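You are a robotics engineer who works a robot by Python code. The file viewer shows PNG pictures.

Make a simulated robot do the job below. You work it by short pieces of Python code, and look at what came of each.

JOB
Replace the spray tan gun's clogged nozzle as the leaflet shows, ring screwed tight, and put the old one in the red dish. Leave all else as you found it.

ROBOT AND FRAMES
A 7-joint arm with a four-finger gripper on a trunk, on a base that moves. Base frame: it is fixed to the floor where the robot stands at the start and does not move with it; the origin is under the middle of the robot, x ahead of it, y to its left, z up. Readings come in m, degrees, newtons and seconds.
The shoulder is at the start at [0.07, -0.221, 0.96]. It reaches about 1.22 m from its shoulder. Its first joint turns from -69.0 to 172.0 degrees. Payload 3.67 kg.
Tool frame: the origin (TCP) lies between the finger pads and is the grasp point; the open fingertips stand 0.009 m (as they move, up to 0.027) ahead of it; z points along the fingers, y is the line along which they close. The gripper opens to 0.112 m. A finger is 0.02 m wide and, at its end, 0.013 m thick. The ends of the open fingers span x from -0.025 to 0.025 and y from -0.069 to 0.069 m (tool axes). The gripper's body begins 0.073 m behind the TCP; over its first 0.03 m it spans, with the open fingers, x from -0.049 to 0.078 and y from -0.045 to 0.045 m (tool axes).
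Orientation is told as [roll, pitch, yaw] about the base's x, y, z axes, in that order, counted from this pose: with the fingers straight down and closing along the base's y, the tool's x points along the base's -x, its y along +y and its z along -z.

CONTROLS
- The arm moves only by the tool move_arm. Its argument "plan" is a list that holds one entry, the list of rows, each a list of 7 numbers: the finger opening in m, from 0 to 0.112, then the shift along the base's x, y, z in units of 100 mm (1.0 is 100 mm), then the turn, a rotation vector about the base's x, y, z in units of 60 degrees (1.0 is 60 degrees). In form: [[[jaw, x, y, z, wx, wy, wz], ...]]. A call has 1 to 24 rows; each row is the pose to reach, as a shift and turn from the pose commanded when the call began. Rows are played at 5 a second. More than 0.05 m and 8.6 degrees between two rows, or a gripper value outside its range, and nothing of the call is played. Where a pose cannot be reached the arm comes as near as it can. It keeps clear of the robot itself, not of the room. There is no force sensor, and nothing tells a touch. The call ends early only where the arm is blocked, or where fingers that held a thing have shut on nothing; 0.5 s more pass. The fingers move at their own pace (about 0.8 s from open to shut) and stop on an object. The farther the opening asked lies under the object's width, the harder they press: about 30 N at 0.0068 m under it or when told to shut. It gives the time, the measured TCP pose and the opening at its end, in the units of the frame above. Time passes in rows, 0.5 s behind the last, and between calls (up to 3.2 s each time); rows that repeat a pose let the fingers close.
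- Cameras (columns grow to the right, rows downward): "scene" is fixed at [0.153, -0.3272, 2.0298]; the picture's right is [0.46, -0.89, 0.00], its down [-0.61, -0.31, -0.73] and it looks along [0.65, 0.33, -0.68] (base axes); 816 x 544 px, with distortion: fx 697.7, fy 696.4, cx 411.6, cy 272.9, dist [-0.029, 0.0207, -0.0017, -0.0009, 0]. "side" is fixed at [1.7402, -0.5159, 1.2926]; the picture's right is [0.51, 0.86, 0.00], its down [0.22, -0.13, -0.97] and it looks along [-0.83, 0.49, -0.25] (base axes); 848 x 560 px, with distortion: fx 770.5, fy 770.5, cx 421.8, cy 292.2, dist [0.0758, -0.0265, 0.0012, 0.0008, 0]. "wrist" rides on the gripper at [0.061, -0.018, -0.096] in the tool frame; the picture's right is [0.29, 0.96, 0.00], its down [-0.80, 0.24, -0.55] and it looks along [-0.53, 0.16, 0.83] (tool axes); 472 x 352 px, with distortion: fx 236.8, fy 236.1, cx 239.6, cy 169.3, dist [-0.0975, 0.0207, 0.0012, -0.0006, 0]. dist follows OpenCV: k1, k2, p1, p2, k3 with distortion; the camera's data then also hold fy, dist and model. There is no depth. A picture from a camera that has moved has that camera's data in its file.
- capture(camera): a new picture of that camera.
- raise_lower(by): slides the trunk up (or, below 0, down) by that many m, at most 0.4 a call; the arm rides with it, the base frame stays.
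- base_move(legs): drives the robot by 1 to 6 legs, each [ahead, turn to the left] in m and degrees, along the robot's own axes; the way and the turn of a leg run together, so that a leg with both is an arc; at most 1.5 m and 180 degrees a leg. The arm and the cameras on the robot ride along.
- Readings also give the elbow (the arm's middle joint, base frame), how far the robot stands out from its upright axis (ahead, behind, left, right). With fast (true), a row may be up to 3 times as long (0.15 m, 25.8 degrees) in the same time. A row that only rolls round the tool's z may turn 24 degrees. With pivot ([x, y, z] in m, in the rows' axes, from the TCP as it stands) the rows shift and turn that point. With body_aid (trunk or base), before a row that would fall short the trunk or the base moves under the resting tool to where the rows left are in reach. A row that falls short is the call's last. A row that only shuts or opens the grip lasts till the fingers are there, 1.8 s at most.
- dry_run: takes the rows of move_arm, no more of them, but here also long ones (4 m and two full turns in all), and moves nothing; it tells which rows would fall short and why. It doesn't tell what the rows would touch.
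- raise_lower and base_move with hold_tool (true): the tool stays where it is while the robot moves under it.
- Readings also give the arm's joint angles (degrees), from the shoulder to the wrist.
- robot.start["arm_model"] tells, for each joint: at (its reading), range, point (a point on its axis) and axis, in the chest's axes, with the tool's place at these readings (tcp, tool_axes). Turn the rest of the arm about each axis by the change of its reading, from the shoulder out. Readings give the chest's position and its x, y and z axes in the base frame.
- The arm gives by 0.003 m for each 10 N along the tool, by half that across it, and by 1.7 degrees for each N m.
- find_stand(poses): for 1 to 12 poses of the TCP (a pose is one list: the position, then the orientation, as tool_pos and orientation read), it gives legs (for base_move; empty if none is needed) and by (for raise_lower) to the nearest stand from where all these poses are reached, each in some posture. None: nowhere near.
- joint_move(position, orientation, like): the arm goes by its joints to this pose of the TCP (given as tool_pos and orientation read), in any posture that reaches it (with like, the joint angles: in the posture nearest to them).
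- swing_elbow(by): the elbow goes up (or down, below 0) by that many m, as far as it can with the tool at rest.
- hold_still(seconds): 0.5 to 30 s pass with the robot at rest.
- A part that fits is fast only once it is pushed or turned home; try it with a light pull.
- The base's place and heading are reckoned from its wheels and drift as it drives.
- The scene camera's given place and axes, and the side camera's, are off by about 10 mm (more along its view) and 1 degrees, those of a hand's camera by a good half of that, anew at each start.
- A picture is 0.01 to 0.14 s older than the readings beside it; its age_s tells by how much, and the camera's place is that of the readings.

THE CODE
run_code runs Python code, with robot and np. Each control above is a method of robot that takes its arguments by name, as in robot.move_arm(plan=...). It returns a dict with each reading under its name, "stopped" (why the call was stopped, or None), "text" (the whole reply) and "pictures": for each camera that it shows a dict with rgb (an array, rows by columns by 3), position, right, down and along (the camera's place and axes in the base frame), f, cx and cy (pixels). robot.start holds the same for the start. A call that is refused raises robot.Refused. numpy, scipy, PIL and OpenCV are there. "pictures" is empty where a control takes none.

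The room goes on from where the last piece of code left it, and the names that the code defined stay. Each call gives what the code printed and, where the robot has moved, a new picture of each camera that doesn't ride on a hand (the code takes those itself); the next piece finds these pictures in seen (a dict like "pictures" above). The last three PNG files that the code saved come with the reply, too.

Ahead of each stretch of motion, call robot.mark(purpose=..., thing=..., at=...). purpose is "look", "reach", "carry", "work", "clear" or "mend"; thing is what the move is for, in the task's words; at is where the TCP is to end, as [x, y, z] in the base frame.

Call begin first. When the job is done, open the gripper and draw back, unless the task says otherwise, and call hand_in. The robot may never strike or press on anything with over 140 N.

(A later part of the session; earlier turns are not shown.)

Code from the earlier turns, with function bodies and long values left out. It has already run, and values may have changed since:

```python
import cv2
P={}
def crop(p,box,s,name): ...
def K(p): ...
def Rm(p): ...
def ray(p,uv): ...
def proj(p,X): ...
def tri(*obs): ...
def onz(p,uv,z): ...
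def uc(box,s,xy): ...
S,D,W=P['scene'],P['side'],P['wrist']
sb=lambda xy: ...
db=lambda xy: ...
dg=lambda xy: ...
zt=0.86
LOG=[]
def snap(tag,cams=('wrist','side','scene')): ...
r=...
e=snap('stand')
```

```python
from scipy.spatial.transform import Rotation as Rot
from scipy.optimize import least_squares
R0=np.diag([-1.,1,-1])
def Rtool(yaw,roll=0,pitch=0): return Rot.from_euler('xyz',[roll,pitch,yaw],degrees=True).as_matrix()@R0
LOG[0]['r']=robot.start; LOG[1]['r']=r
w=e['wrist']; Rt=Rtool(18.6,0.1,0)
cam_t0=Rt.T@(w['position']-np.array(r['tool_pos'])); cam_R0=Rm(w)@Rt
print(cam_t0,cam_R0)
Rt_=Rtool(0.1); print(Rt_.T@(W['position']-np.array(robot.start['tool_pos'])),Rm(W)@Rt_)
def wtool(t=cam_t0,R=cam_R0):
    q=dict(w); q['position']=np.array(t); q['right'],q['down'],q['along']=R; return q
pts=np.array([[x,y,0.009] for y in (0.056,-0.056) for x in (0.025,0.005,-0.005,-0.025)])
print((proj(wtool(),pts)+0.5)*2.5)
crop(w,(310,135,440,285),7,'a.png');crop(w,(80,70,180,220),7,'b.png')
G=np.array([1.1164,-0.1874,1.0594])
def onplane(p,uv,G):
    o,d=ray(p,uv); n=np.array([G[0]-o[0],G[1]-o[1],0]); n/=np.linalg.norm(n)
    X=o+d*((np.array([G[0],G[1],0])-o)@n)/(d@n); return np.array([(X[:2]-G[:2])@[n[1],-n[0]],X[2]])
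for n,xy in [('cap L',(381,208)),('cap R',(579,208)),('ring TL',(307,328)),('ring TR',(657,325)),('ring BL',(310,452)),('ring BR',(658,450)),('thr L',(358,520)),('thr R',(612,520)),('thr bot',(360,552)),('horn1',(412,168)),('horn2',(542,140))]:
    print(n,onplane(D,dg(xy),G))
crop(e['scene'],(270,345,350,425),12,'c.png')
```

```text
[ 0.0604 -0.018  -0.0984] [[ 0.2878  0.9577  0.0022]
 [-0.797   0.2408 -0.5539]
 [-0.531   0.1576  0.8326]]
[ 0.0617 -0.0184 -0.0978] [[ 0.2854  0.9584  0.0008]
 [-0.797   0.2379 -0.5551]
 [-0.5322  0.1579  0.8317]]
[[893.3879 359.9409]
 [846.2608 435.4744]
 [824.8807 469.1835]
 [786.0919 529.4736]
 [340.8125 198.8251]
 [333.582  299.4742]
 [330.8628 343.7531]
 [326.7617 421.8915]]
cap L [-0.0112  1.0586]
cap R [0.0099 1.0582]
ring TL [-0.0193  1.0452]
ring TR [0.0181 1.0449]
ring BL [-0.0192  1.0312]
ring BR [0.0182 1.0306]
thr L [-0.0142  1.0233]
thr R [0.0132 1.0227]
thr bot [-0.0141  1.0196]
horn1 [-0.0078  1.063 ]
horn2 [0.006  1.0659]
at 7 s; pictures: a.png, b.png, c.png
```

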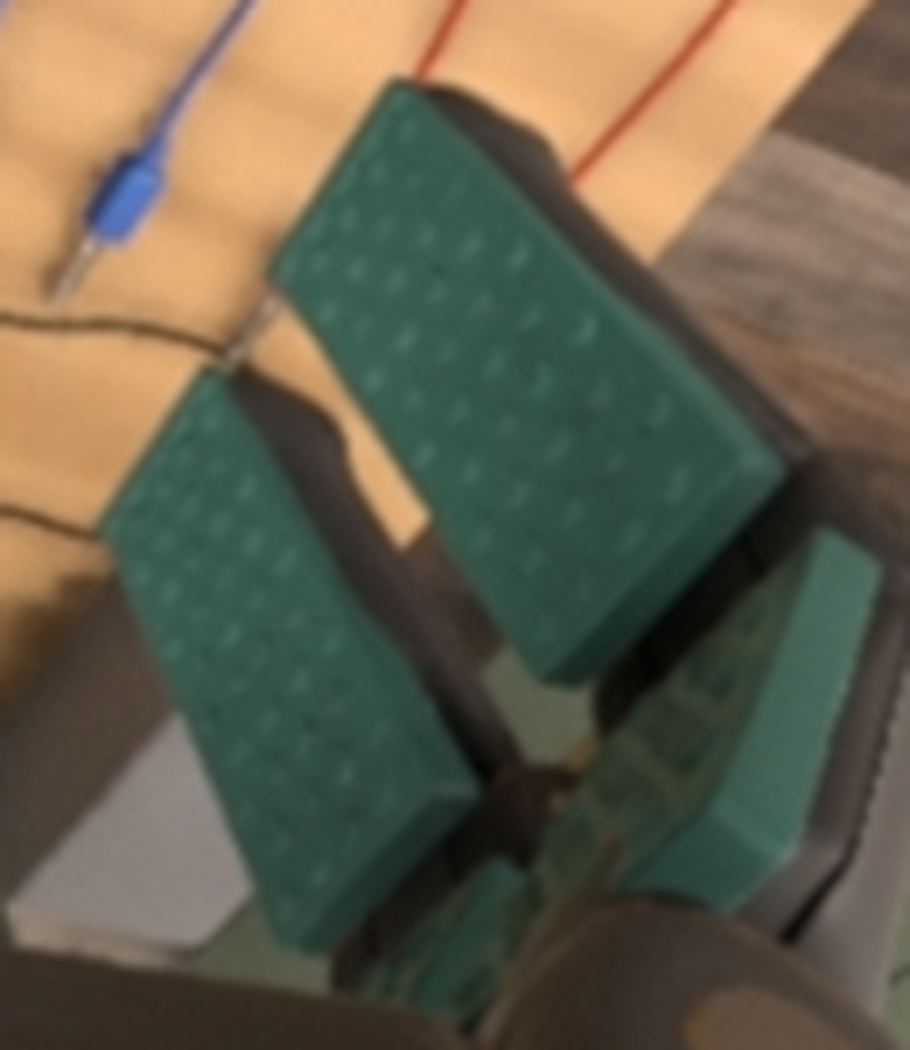

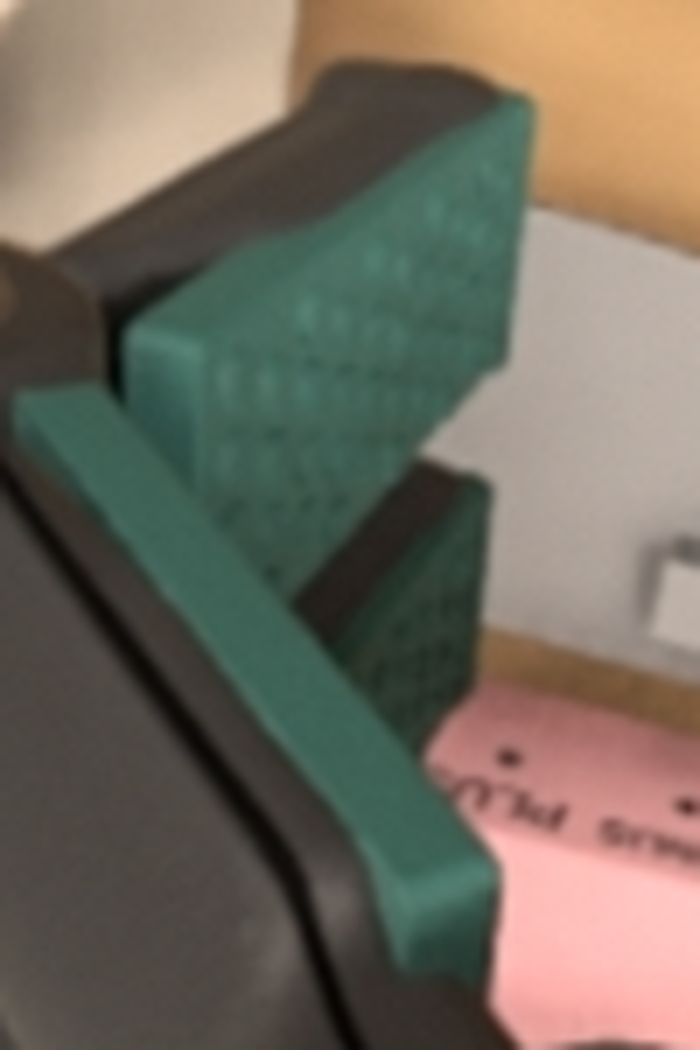

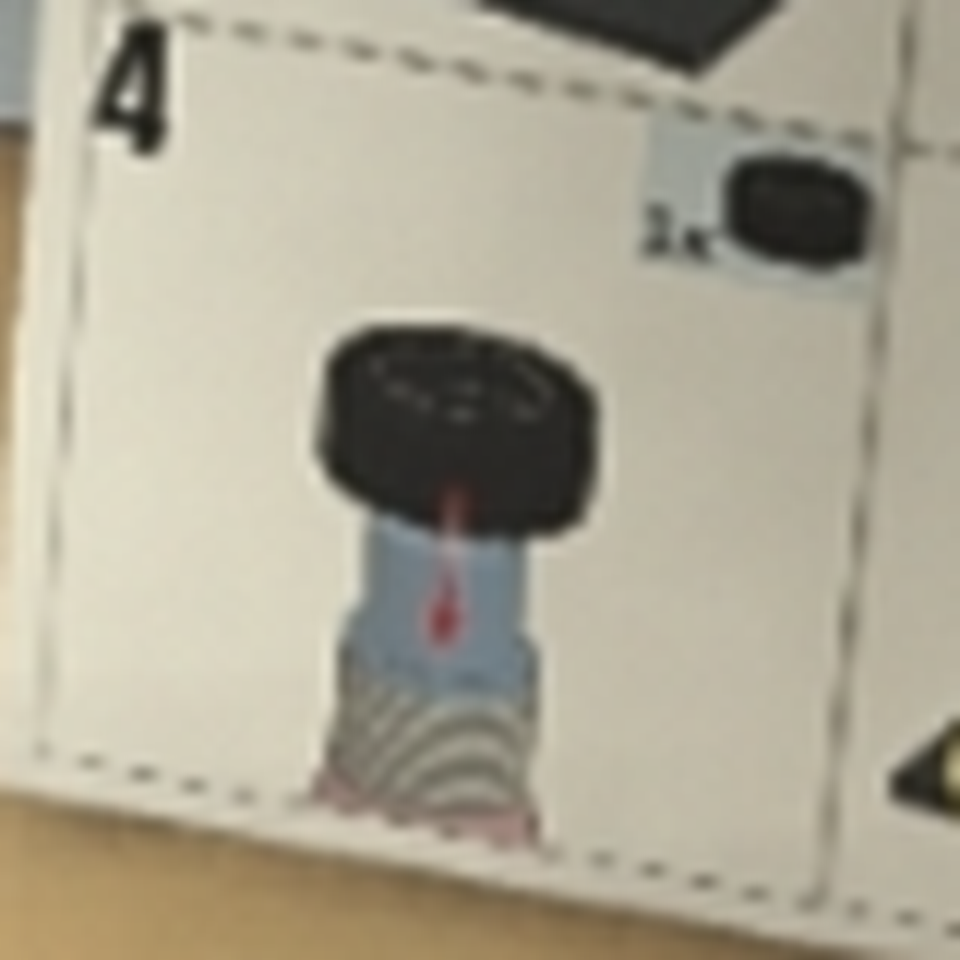

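```python
a=lambda xy:uc((310,135),7,xy); b=lambda xy:uc((80,70),7,xy)
FO=[((0.025,0.056,0),a((393,74))),((0.005,0.056,0),a((268,275))),((-0.005,0.056,0),a((204,366))),((-0.025,0.056,0),a((98,525))),
((0.025,0.056,1),a((757,458))),((0.005,0.056,1),a((540,682))),((-0.005,0.056,1),a((445,790))),((-0.025,0.056,1),a((287,950))),
((0.025,-0.056,0),b((535,95))),((0.005,-0.056,0),b((507,368))),((-0.005,-0.056,0),b((493,480))),((-0.025,-0.056,0),b((478,692))),((0.025,-0.056,1),b((200,335)))]
cam_t0=np.array([0.061,-0.018,-0.097])
def camof(v): return wtool(cam_t0+v[:3],cam_R0@Rot.from_rotvec(v[3:6]).as_matrix())
def fres(v):
    q=camof(v); X=np.array([[p[0],p[1],0.009-v[6]*p[2]] for p,_ in FO])
    return np.r_[((proj(q,X)-np.array([u for _,u in FO]))/0.7).ravel(),v[:3]/0.006,v[3:6]/0.01]
s=least_squares(fres,np.r_[np.zeros(6),0.04],x_scale=0.01); print(s.x,s.fun); 
print(np.sqrt(np.diag(np.linalg.inv(s.jac.T@s.jac))))
WC=s.x[:6].copy()
def wcam(pos,yaw,rgb=None,v=None,roll=0,pitch=0):
    q=camof(WC if v is None else v); Rt=Rtool(yaw,roll,pitch); o=dict(q)
    o['position']=np.array(pos)+Rt@q['position']; o['right'],o['down'],o['along']=Rm(q)@Rt.T
    if rgb is not None:o['rgb']=rgb
    return o
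CP=np.array([0.731,0.5035,1.202]); CY=18.6; CJ=0.112
def rows_for(way,step=0.045,astep=8.3,ease=False):
    # way: list of (pos,yaw,jaw) absolute
    out=[];p,y,j=CP.copy(),CY,CJ
    for wp in way:
        p2,y2,j2=np.array(wp[0],float),wp[1],wp[2]
        st=wp[3] if len(wp)>3 else step; ast=wp[4] if len(wp)>4 else astep
        n=max(1,int(np.ceil(max(np.linalg.norm(p2-p)/st,abs(y2-y)/ast)-1e-9)))
        for i in range(1,n+1):
            f=i/n; out.append((p+(p2-p)*f,y+(y2-y)*f,j2))
        p,y,j=p2,y2,j2
    return out
def rel(ab): return [[float(j),*[float(v) for v in (p-CP)*10],0.,0.,float((y-CY)/60)] for p,y,j in ab]
def brief(r): print({k:r[k] for k in ['stopped','t','tool_pos','orientation','opening','joint angles','elbow']},r['chest position'][2])
def play(ab):
    global CP,CY,CJ,LAST
    while ab:
        n=len(ab); k=int(np.ceil(n/np.ceil(n/24))); ch,ab=ab[:k],ab[k:]
        r=robot.move_arm(plan=[rel(ch)]); LAST=r; brief(r)
        if r['stopped']: print('STOP',r['text']); return r
        CP,CY,CJ=ch[-1][0].copy(),ch[-1][1],ch[-1][2]
    return r
def go(*way,**k): return play(rows_for(way,**k))
def snap(tag,cams=('wrist','side','scene')):
    e={'tag':tag}
    for c in cams: e[c]=robot.capture(camera=c)['pictures'][c]
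    e['r']={k:v for k,v in LAST.items() if k!='pictures'}; e['cmd']=(CP.copy(),CY,CJ)
    LOG.append(e); print('snap',len(LOG)-1,tag,CP,CY,CJ); return e
LOG[1]['cmd']=(CP.copy(),CY,CJ)
way=[(np.array([0.86,0.27,1.22]),-100,0.07),(np.array([0.99,0.04,1.22]),-210,0.07),(np.array([1.116,-0.187,1.15]),-320,0.07),(np.array([1.116,-0.187,1.05]),-320,0.07),(np.array([1.116,-0.187,1.05]),-170,0.07),(np.array([1.116,-0.187,1.05]),-20,0.07)]
print(robot.dry_run(plan=[rel(way)])['text'])
```

```text
[-0.0009 -0.007  -0.0056 -0.0046 -0.005  -0.0071  0.0455] [ 1.0769 -1.8467  0.1025 -1.0088  1.0745 -0.7978  0.6467  0.5151 -0.8664
 -2.4185 -0.3869  1.3031 -0.1979  0.2854 -1.6956  3.6384 -0.4702 -0.7732
 -0.7602 -1.2495 -0.3457  0.329  -1.2927  0.4004  2.3414  1.1867 -0.147
 -1.1702 -0.9404 -0.462  -0.5018 -0.712 ]
[0.0004 0.0006 0.0005 0.004  0.0038 0.0026 0.0003]
every row is in reach
at 7 s; pictures: scene, side
```

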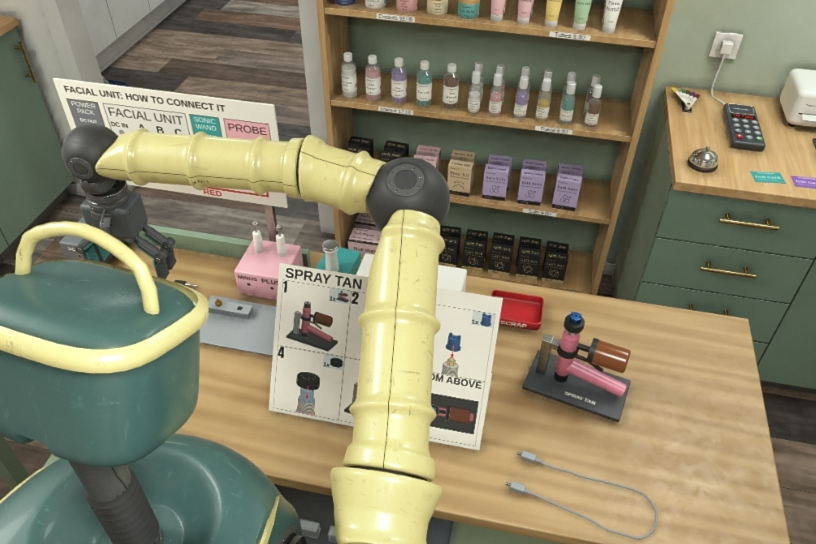

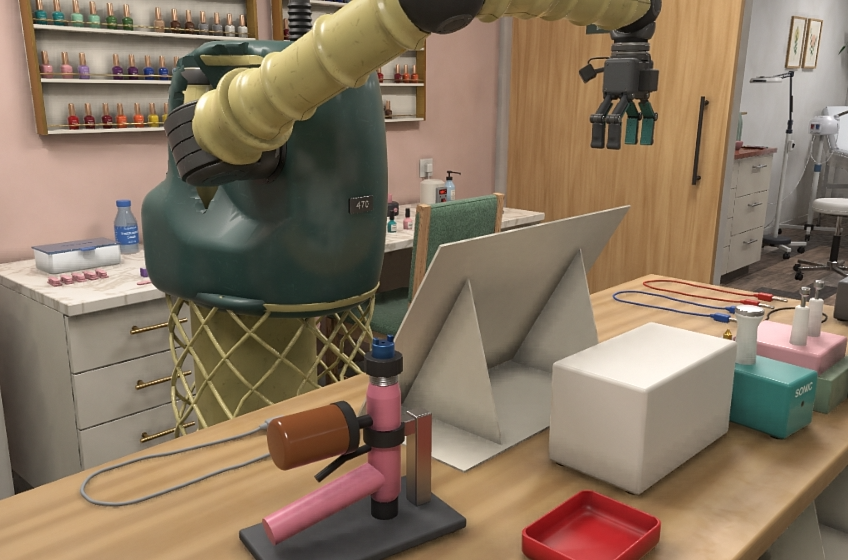

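```python
robot.mark(purpose='reach',thing="ring",at=[1.116,-0.187,1.055])
go(([1.03,-0.04,1.21],-139,0.07),([1.105,-0.168,1.165],-180,0.07))
e=snap('approach1')
crop(e['wrist'],(0,0,472,352),2.5,'c.png')
crop(e['side'],(270,130,500,420),4,'b.png')
```

```text
{'stopped': None, 't': 12.0, 'tool_pos': [1.1055, -0.166, 1.1642], 'orientation': [0.0, 0.2, 179.7], 'opening': 0.0694, 'joint angles': [136.0, 62.4, 50.4, 98.9, 109.6, 89.6, 48.1], 'elbow': [0.7591, -0.4988, 1.3777]} 1.1999
snap 2 approach1 [ 1.105 -0.168  1.165] -180.0 0.07
at 12 s; pictures: scene, side, c.png, b.png
```

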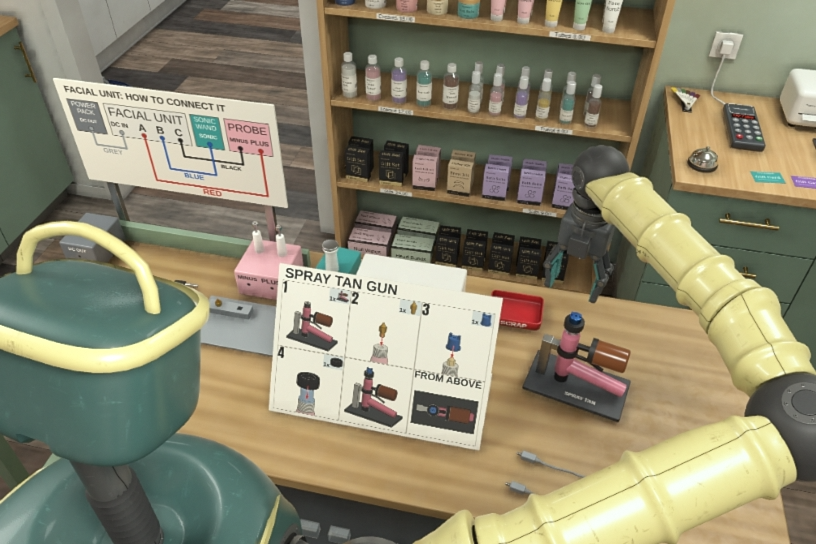

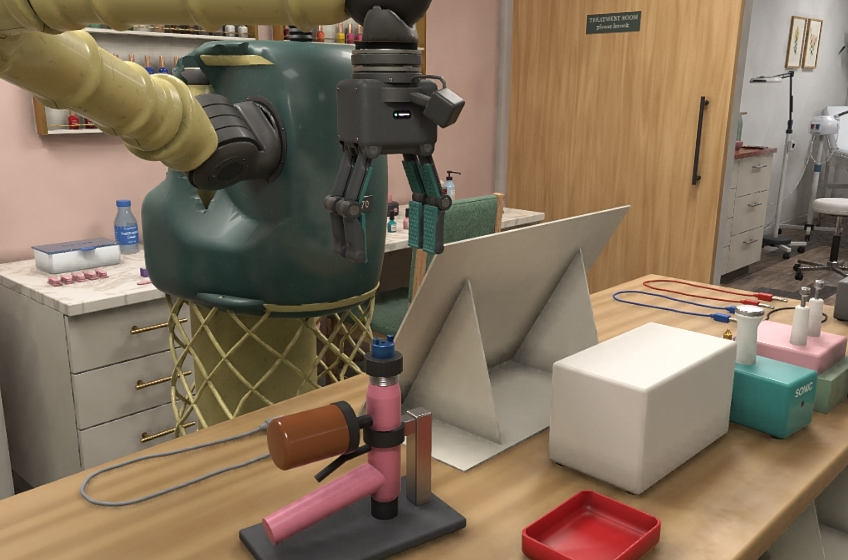

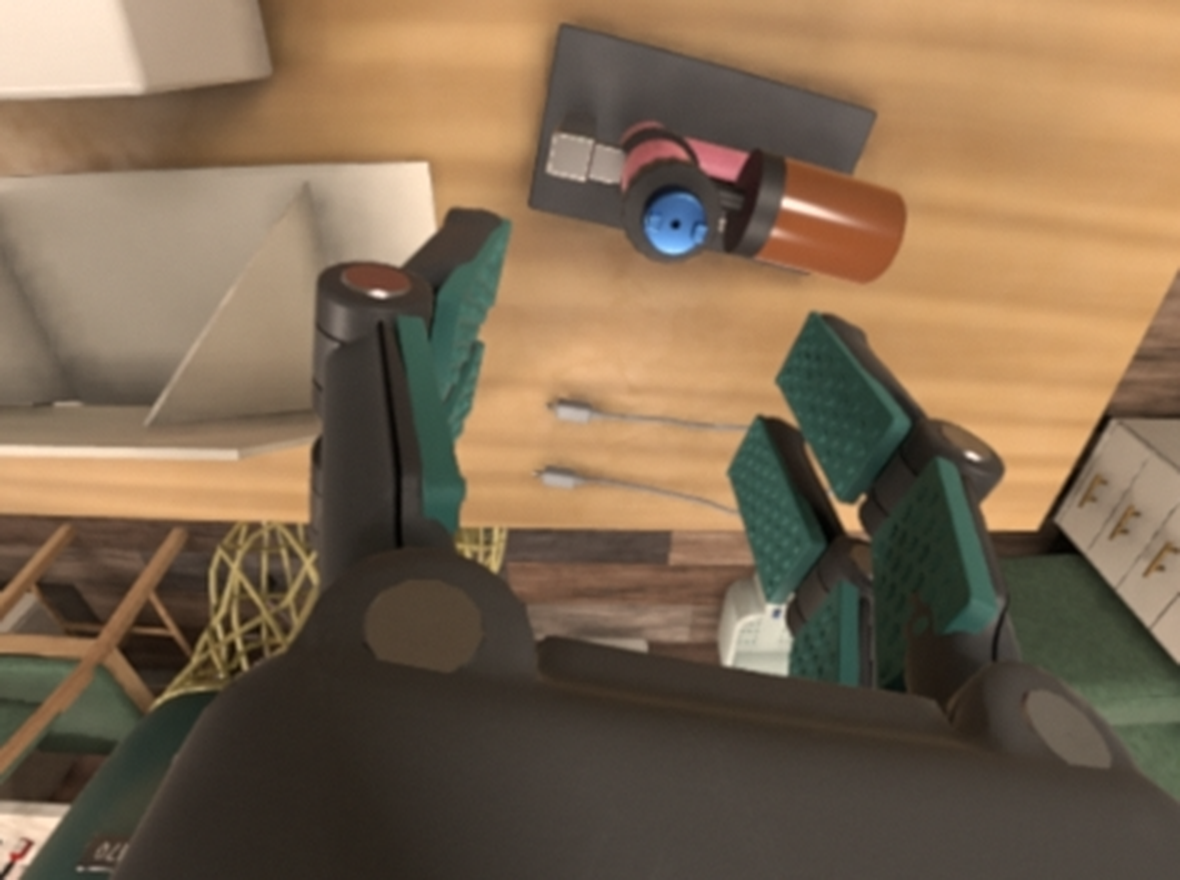

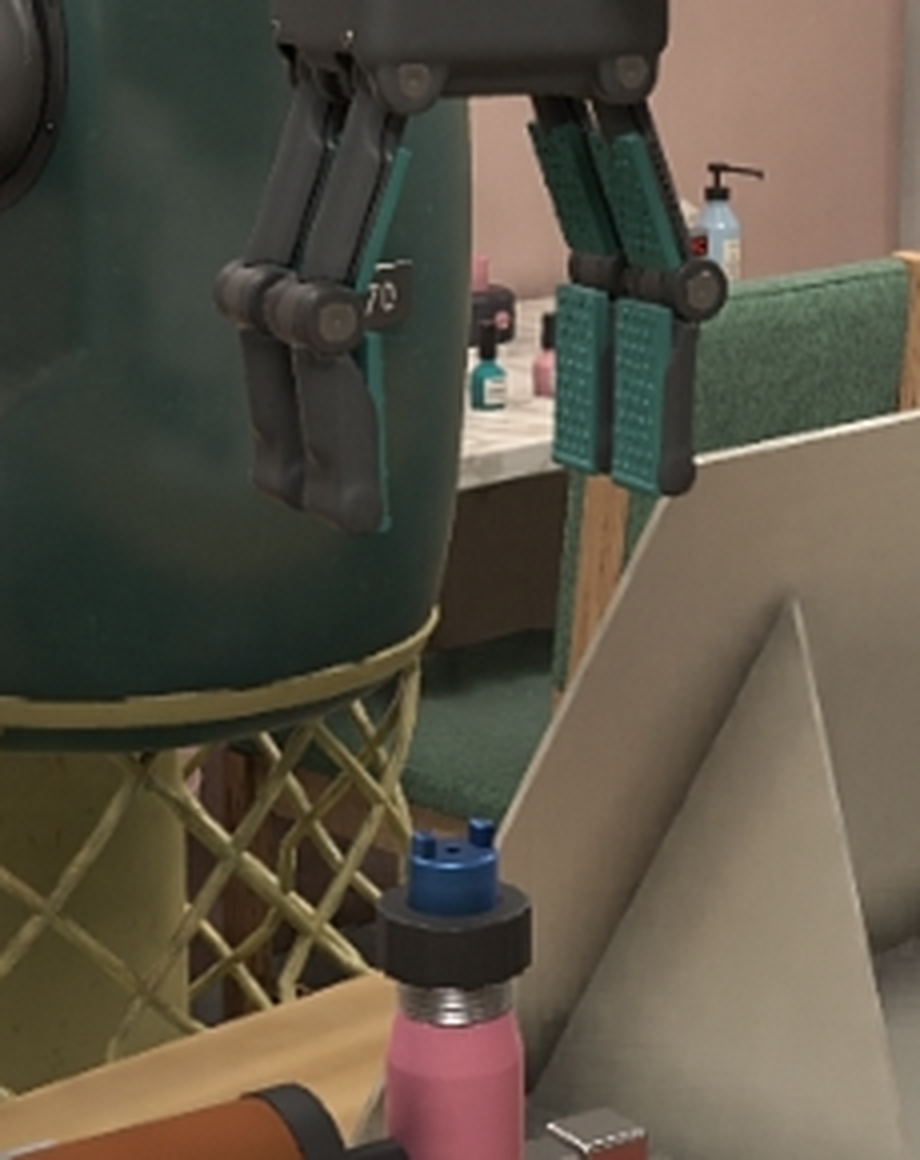

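```python
crop(e['wrist'],(160,0,370,210),6,'a.png')
crop(e['side'],(315,185,460,275),9,'b.png')
crop(e['scene'],(510,240,650,430),7,'c.png')
```

```text
at 12 s; pictures: a.png, b.png, c.png
```

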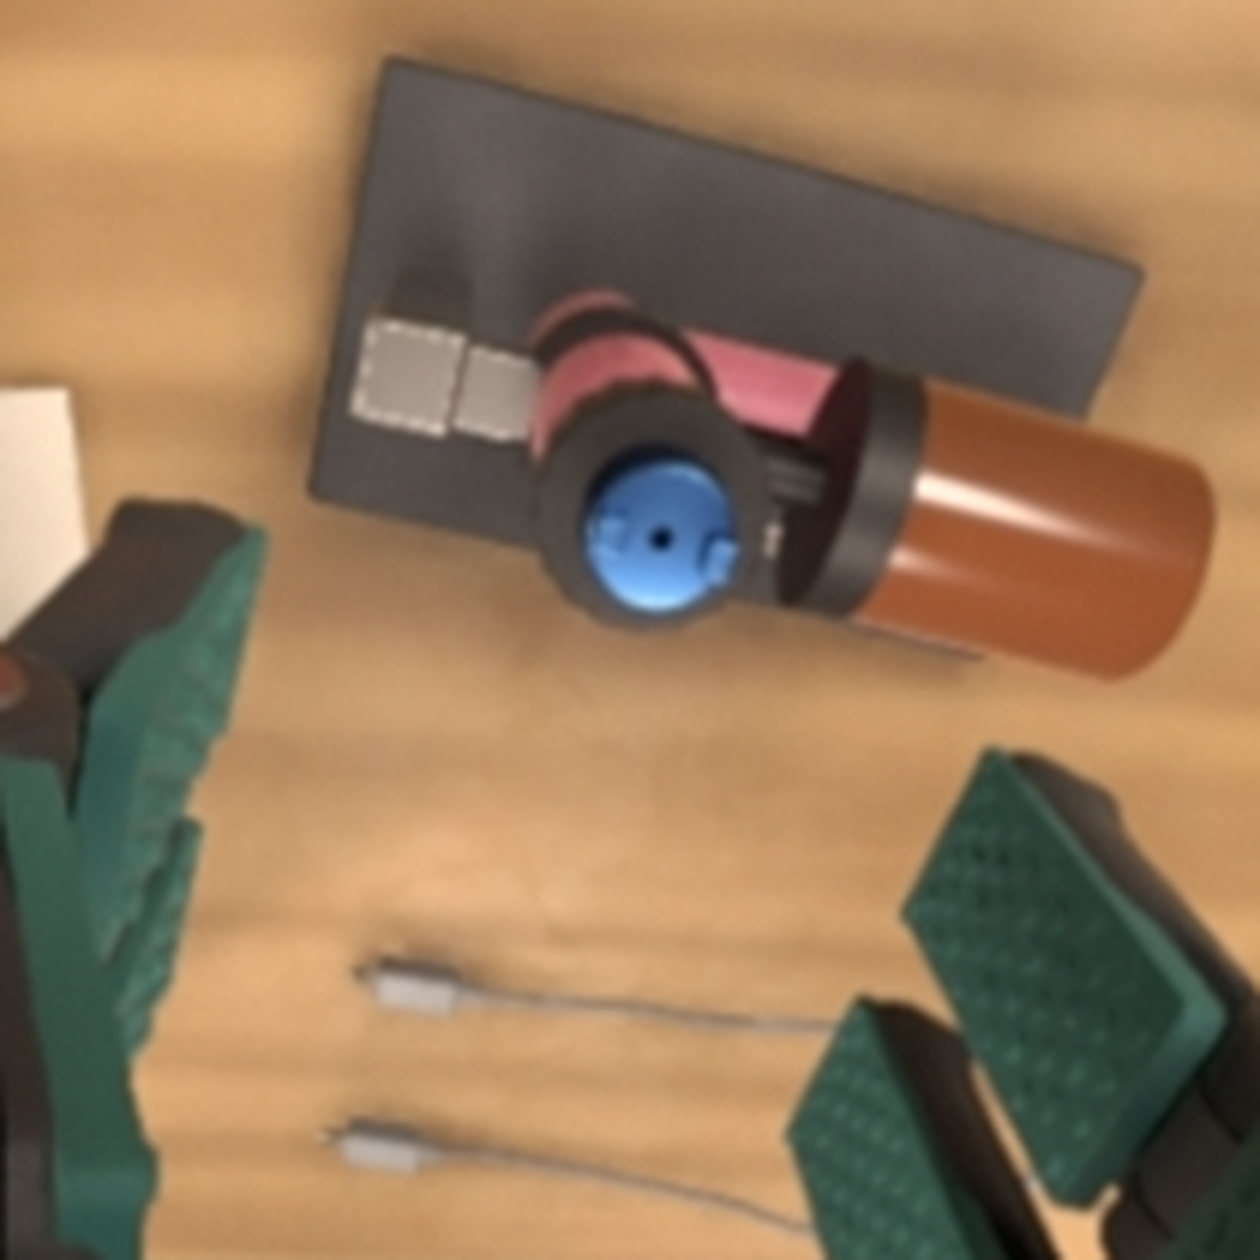

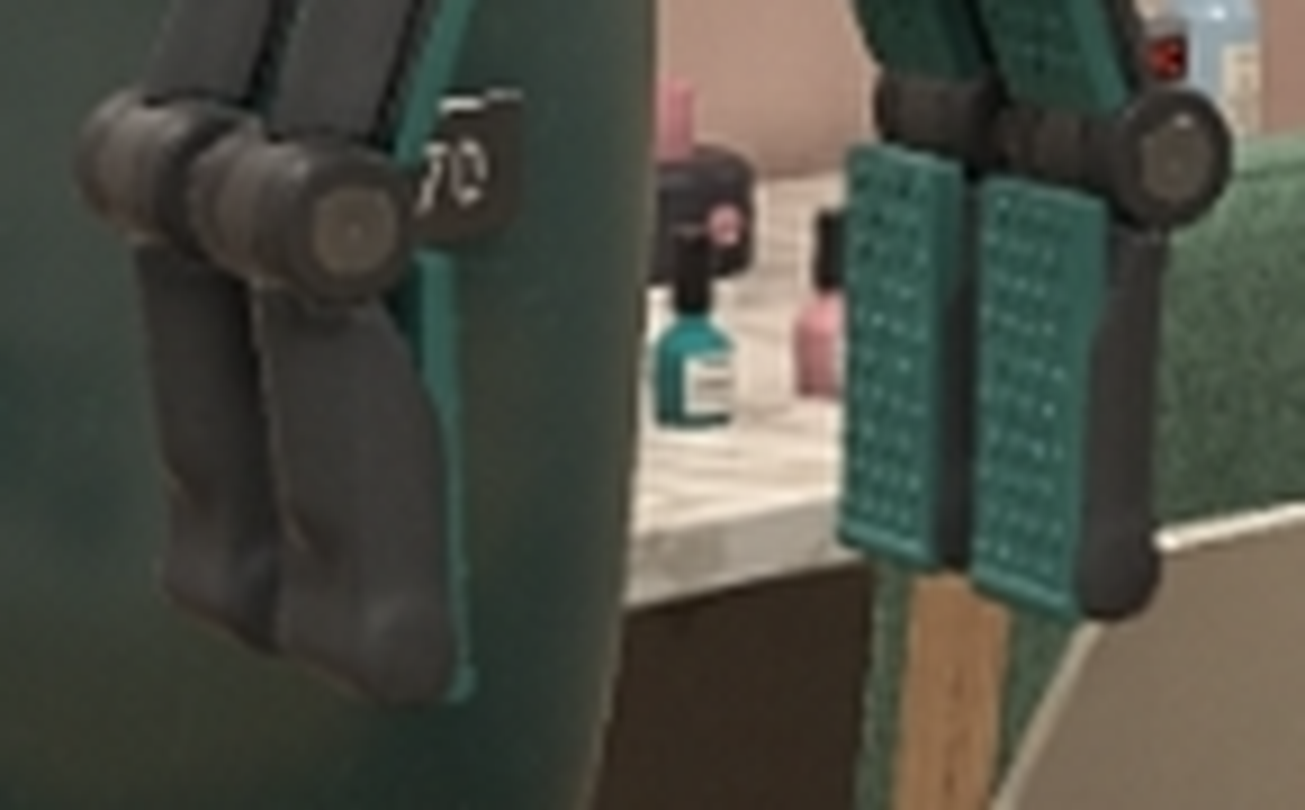

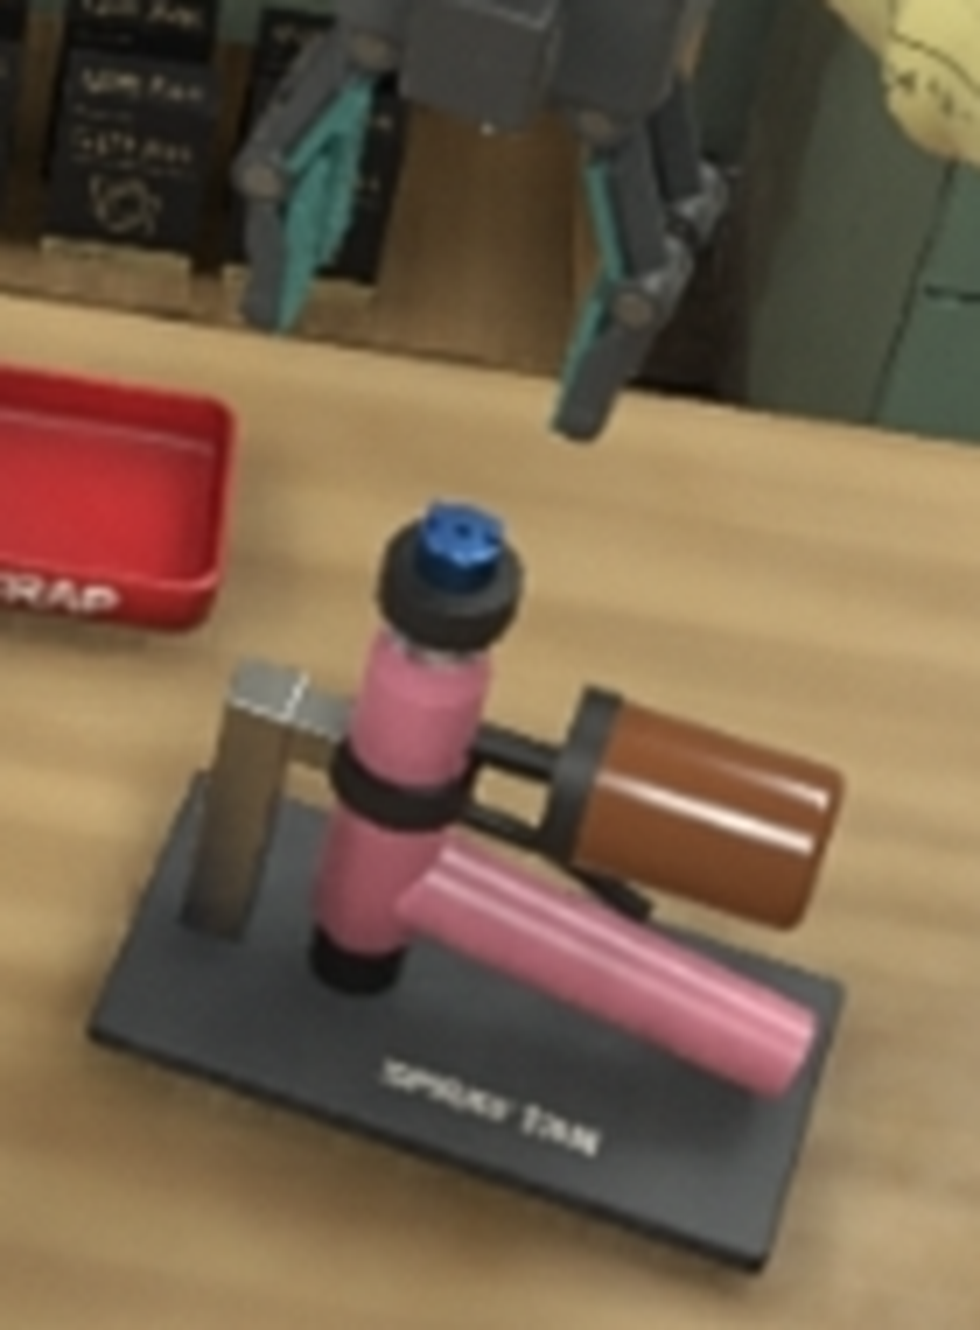

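```python
def tipz(o): return 0.027-0.054+np.sqrt(0.054**2-(o/2-0.0158)**2)
OB=[] # (cam, logidx, name or (x,sign,upper), uv, sigma)
def add(cam,i,box,s,items,sig=0.6):
    for n,xy in items: OB.append((cam,i,n,uc(box,s,xy),sig))
for p,u in FO: OB.append(('wrist',1,(p[0],np.sign(p[1]),p[2]),u,1.0))
add('wrist',2,(160,0),6,[((.025,1,0),(988,745)),((.005,1,0),(900,912)),((-.005,1,0),(858,997)),((-.025,1,0),(783,1135)),((.025,-1,0),(268,528)),((.005,-1,0),(222,740)),((-.005,-1,0),(202,822))],1.0)
add('wrist',2,(160,0),6,[('cap',(661,540)),('post',(410,379)),('pFL',(388,58)),('pFR',(1143,268)),('pNL',(310,497)),('pNR',(985,657)),('foot',(68,388)),('plug1',(415,990)),('plug2',(380,1152))])
add('wrist',2,(0,0),2.5,[('leafR',(238,457))],1.0)
add('side',2,(315,185),9,[((-.025,-1,0),(838,543)),((-.005,-1,0),(925,570)),((.005,-1,0),(972,588)),((.025,-1,0),(1068,618)),((.025,1,0),(472,700)),((-.025,-1,1),(847,146))])
add('scene',2,(510,240),7,[((-.025,-1,0),(287,333)),((-.025,1,0),(550,428)),('cap',(463,529)),('post',(268,690)),('pFL',(197,773)),('pFR',(845,988)),('pNL',(88,1024)),('pNR',(765,1258))])
add('side',2,(220,380),3,[('post',(597,97)),('pFL',(738,417)),('pNR',(58,452)),('foot',(735,273))])
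add('side',2,(330,320),9,[('cap',(480,202))])
add('side',2,(0,0),1,[('leafR',(441,245.5)),('leafL',(630,206.5))],1.5)
add('scene',2,(260,250),5,[('leafR',(1214,241)),('leafL',(98,68))],1.0)
add('scene',2,(170,270),9,[('hole',(628,343)),('minus',(708,130)),('plus',(918,163))])
add('scene',2,(170,270),9,[('noz',(436,293))],1.0)
add('side',2,(690,280),9,[('noz',(340,497))],1.0)
add('wrist',1,(0,0),2.5,[('hole',(464,397)),('minus',(445,463)),('plus',(382,446)),('noz',(521,416)),('leafL',(33,430))],1.0)
def fixcam(p,v):
    q=dict(p); q['position']=p['position']+v[:3]; q['right'],q['down'],q['along']=Rm(p)@Rot.from_rotvec(v[3:6]).as_matrix(); return q
LM={}
def BA(verbose=True):
    global WC,SC,DC,LM,S2,D2,PC
    names=sorted({o[2] for o in OB if isinstance(o[2],str)}); idx=sorted({o[1] for o in OB})
    def cam0(c,i): return S if c=='scene' else D if c=='side' else wcam(*LOG[i]['cmd'][:2])
    for n in names:
        if n not in LM: LM[n]=tri(*[(cam0(o[0],o[1]),o[3]) for o in OB if o[2]==n])[0]
    x0=np.r_[WC,np.zeros(12),0.0455,np.zeros(6*len(idx)),np.ravel([LM[n] for n in names])]
    def res(x):
        s2=fixcam(S,x[6:12]);d2=fixcam(D,x[12:18]);pc=x[19:19+6*len(idx)].reshape(-1,6);L=x[19+6*len(idx):].reshape(-1,3)
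        pose={i:(LOG[i]['cmd'][0]+pc[k,:3],LOG[i]['cmd'][1]+np.degrees(pc[k,5]),np.degrees(pc[k,3]),np.degrees(pc[k,4])) for k,i in enumerate(idx)}
        wc={i:wcam(p[0],p[1],v=x[:6],roll=p[2],pitch=p[3]) for i,p in pose.items()}
        Rs={i:Rtool(*p[1:]) for i,p in pose.items()}
        out=[]
        for c,i,n,uv,sg in OB:
            if isinstance(n,str): X=L[names.index(n)]
            else:
                o=LOG[i]['r']['opening']; X=pose[i][0]+Rs[i]@np.array([n[0],n[1]*o/2,tipz(o)-x[18]*n[2]])
            out.append((proj(s2 if c=='scene' else d2 if c=='side' else wc[i],X)-uv)/sg)
        return np.r_[np.ravel(out),x[:3]/.006,x[3:6]/.01,x[6:9]/.012,x[9:12]/.017,x[12:15]/.012,x[15:18]/.017,(pc/np.array([.0005]*3+[.003]*3)).ravel()]
    s=least_squares(res,x0,x_scale=0.01); x=s.x
    WC=x[:6];SC=x[6:12];DC=x[12:18];S2=fixcam(S,SC);D2=fixcam(D,DC);PC=dict(zip(idx,x[19:19+6*len(idx)].reshape(-1,6)))
    sd=np.sqrt(np.diag(np.linalg.inv(s.jac.T@s.jac)))[19+6*len(idx):].reshape(-1,3)
    for k,n in enumerate(names): LM[n]=x[19+6*len(idx):].reshape(-1,3)[k]; print(n,LM[n],sd[k])
    print('WC',WC,'\nSC',SC,'\nDC',DC,x[18],'rms',np.sqrt(np.mean(s.fun**2)))
    for i in idx: print(i,PC[i])
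    for o,r_ in zip(OB,s.fun[:2*len(OB)].reshape(-1,2)):
        if np.abs(r_).max()>2.2: print('res',o[:3],r_)
BA()
```

```text
code10:43: RuntimeWarning: invalid value encountered in sqrt
  sd=np.sqrt(np.diag(np.linalg.inv(s.jac.T@s.jac)))[19+6*len(idx):].reshape(-1,3)
cap [ 1.1198 -0.1827  1.0572] [0.0008 0.0007 0.001 ]
foot [ 1.072  -0.0525  0.863 ] [0.0017 0.0015 0.0022]
hole [0.9516 0.5099 0.8872] [0.0046 0.0031 0.0066]
leafL [0.914  0.3423 1.1227] [0.0024 0.0016 0.002 ]
leafR [ 1.0305 -0.0633  1.1243] [0.0014 0.0011 0.0013]
minus [1.0073 0.5249 0.9066] [0.0053 0.0034 0.0067]
noz [0.9387 0.558  0.8922] [0.0026 0.0024 0.0035]
pFL [ 1.17   -0.1162  0.872 ] [0.0014 0.0012 0.0018]
pFR [ 1.183  -0.3142  0.8689] [0.0017 0.0017 0.0029]
pNL [ 1.0628 -0.1222  0.8701] [0.0014 0.0013 0.0024]
pNR [ 1.0749 -0.3205  0.8716] [0.0016 0.0015 0.002 ]
plug1 [5.6276 0.7254 8.3487] [nan nan nan]
plug2 [ -8.0588  -1.7049 -10.156 ] [2919071.3359  494364.6347 3614639.4303]
plus [1.0246 0.4731 0.9044] [0.0046 0.0028 0.0057]
post [ 1.1173 -0.1412  0.9737] [0.001  0.0009 0.0013]
WC [-0.0004 -0.0075 -0.0049 -0.0018  0.0003 -0.006 ] 
SC [ 0.0097  0.0053 -0.0263  0.0126  0.0114 -0.0135] 
DC [ 0.0111  0.0071  0.0082  0.0005  0.0115 -0.0091] 0.04495610129446596 rms 0.618865627550891
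1 [-0.     -0.      0.      0.0003 -0.0005 -0.0005]
2 [-0.      0.      0.      0.0003 -0.0021 -0.0016]
at 12 s; pictures: none, as the robot has not moved
```

```python
OB=[o for o in OB if o[2] not in('plug1','plug2')]; LM.pop('plug1');LM.pop('plug2')
GX=np.array([1.1198,-0.1827])
robot.mark(purpose='reach',thing="ring",at=[*GX,1.056])
go(([*GX,1.10],-255,0.056),([*GX,1.056],-295,0.056))
e=snap('at ring')
crop(e['wrist'],(160,30,370,240),6,'a.png')
crop(e['side'],(315,290,460,410),9,'b.png')
crop(e['scene'],(520,270,630,380),9,'c.png')
```

```text
{'stopped': None, 't': 15.9, 'tool_pos': [1.12, -0.1819, 1.0548], 'orientation': [-0.1, 0.1, 65.0], 'opening': 0.0555, 'joint angles': [135.3, 61.3, 38.5, 100.0, 108.3, 77.5, 160.9], 'elbow': [0.767, -0.4955, 1.3711]} 1.1997
snap 3 at ring [ 1.1198 -0.1827  1.056 ] -295.0 0.056
at 16 s; pictures: scene, side, a.png, b.png, c.png
```

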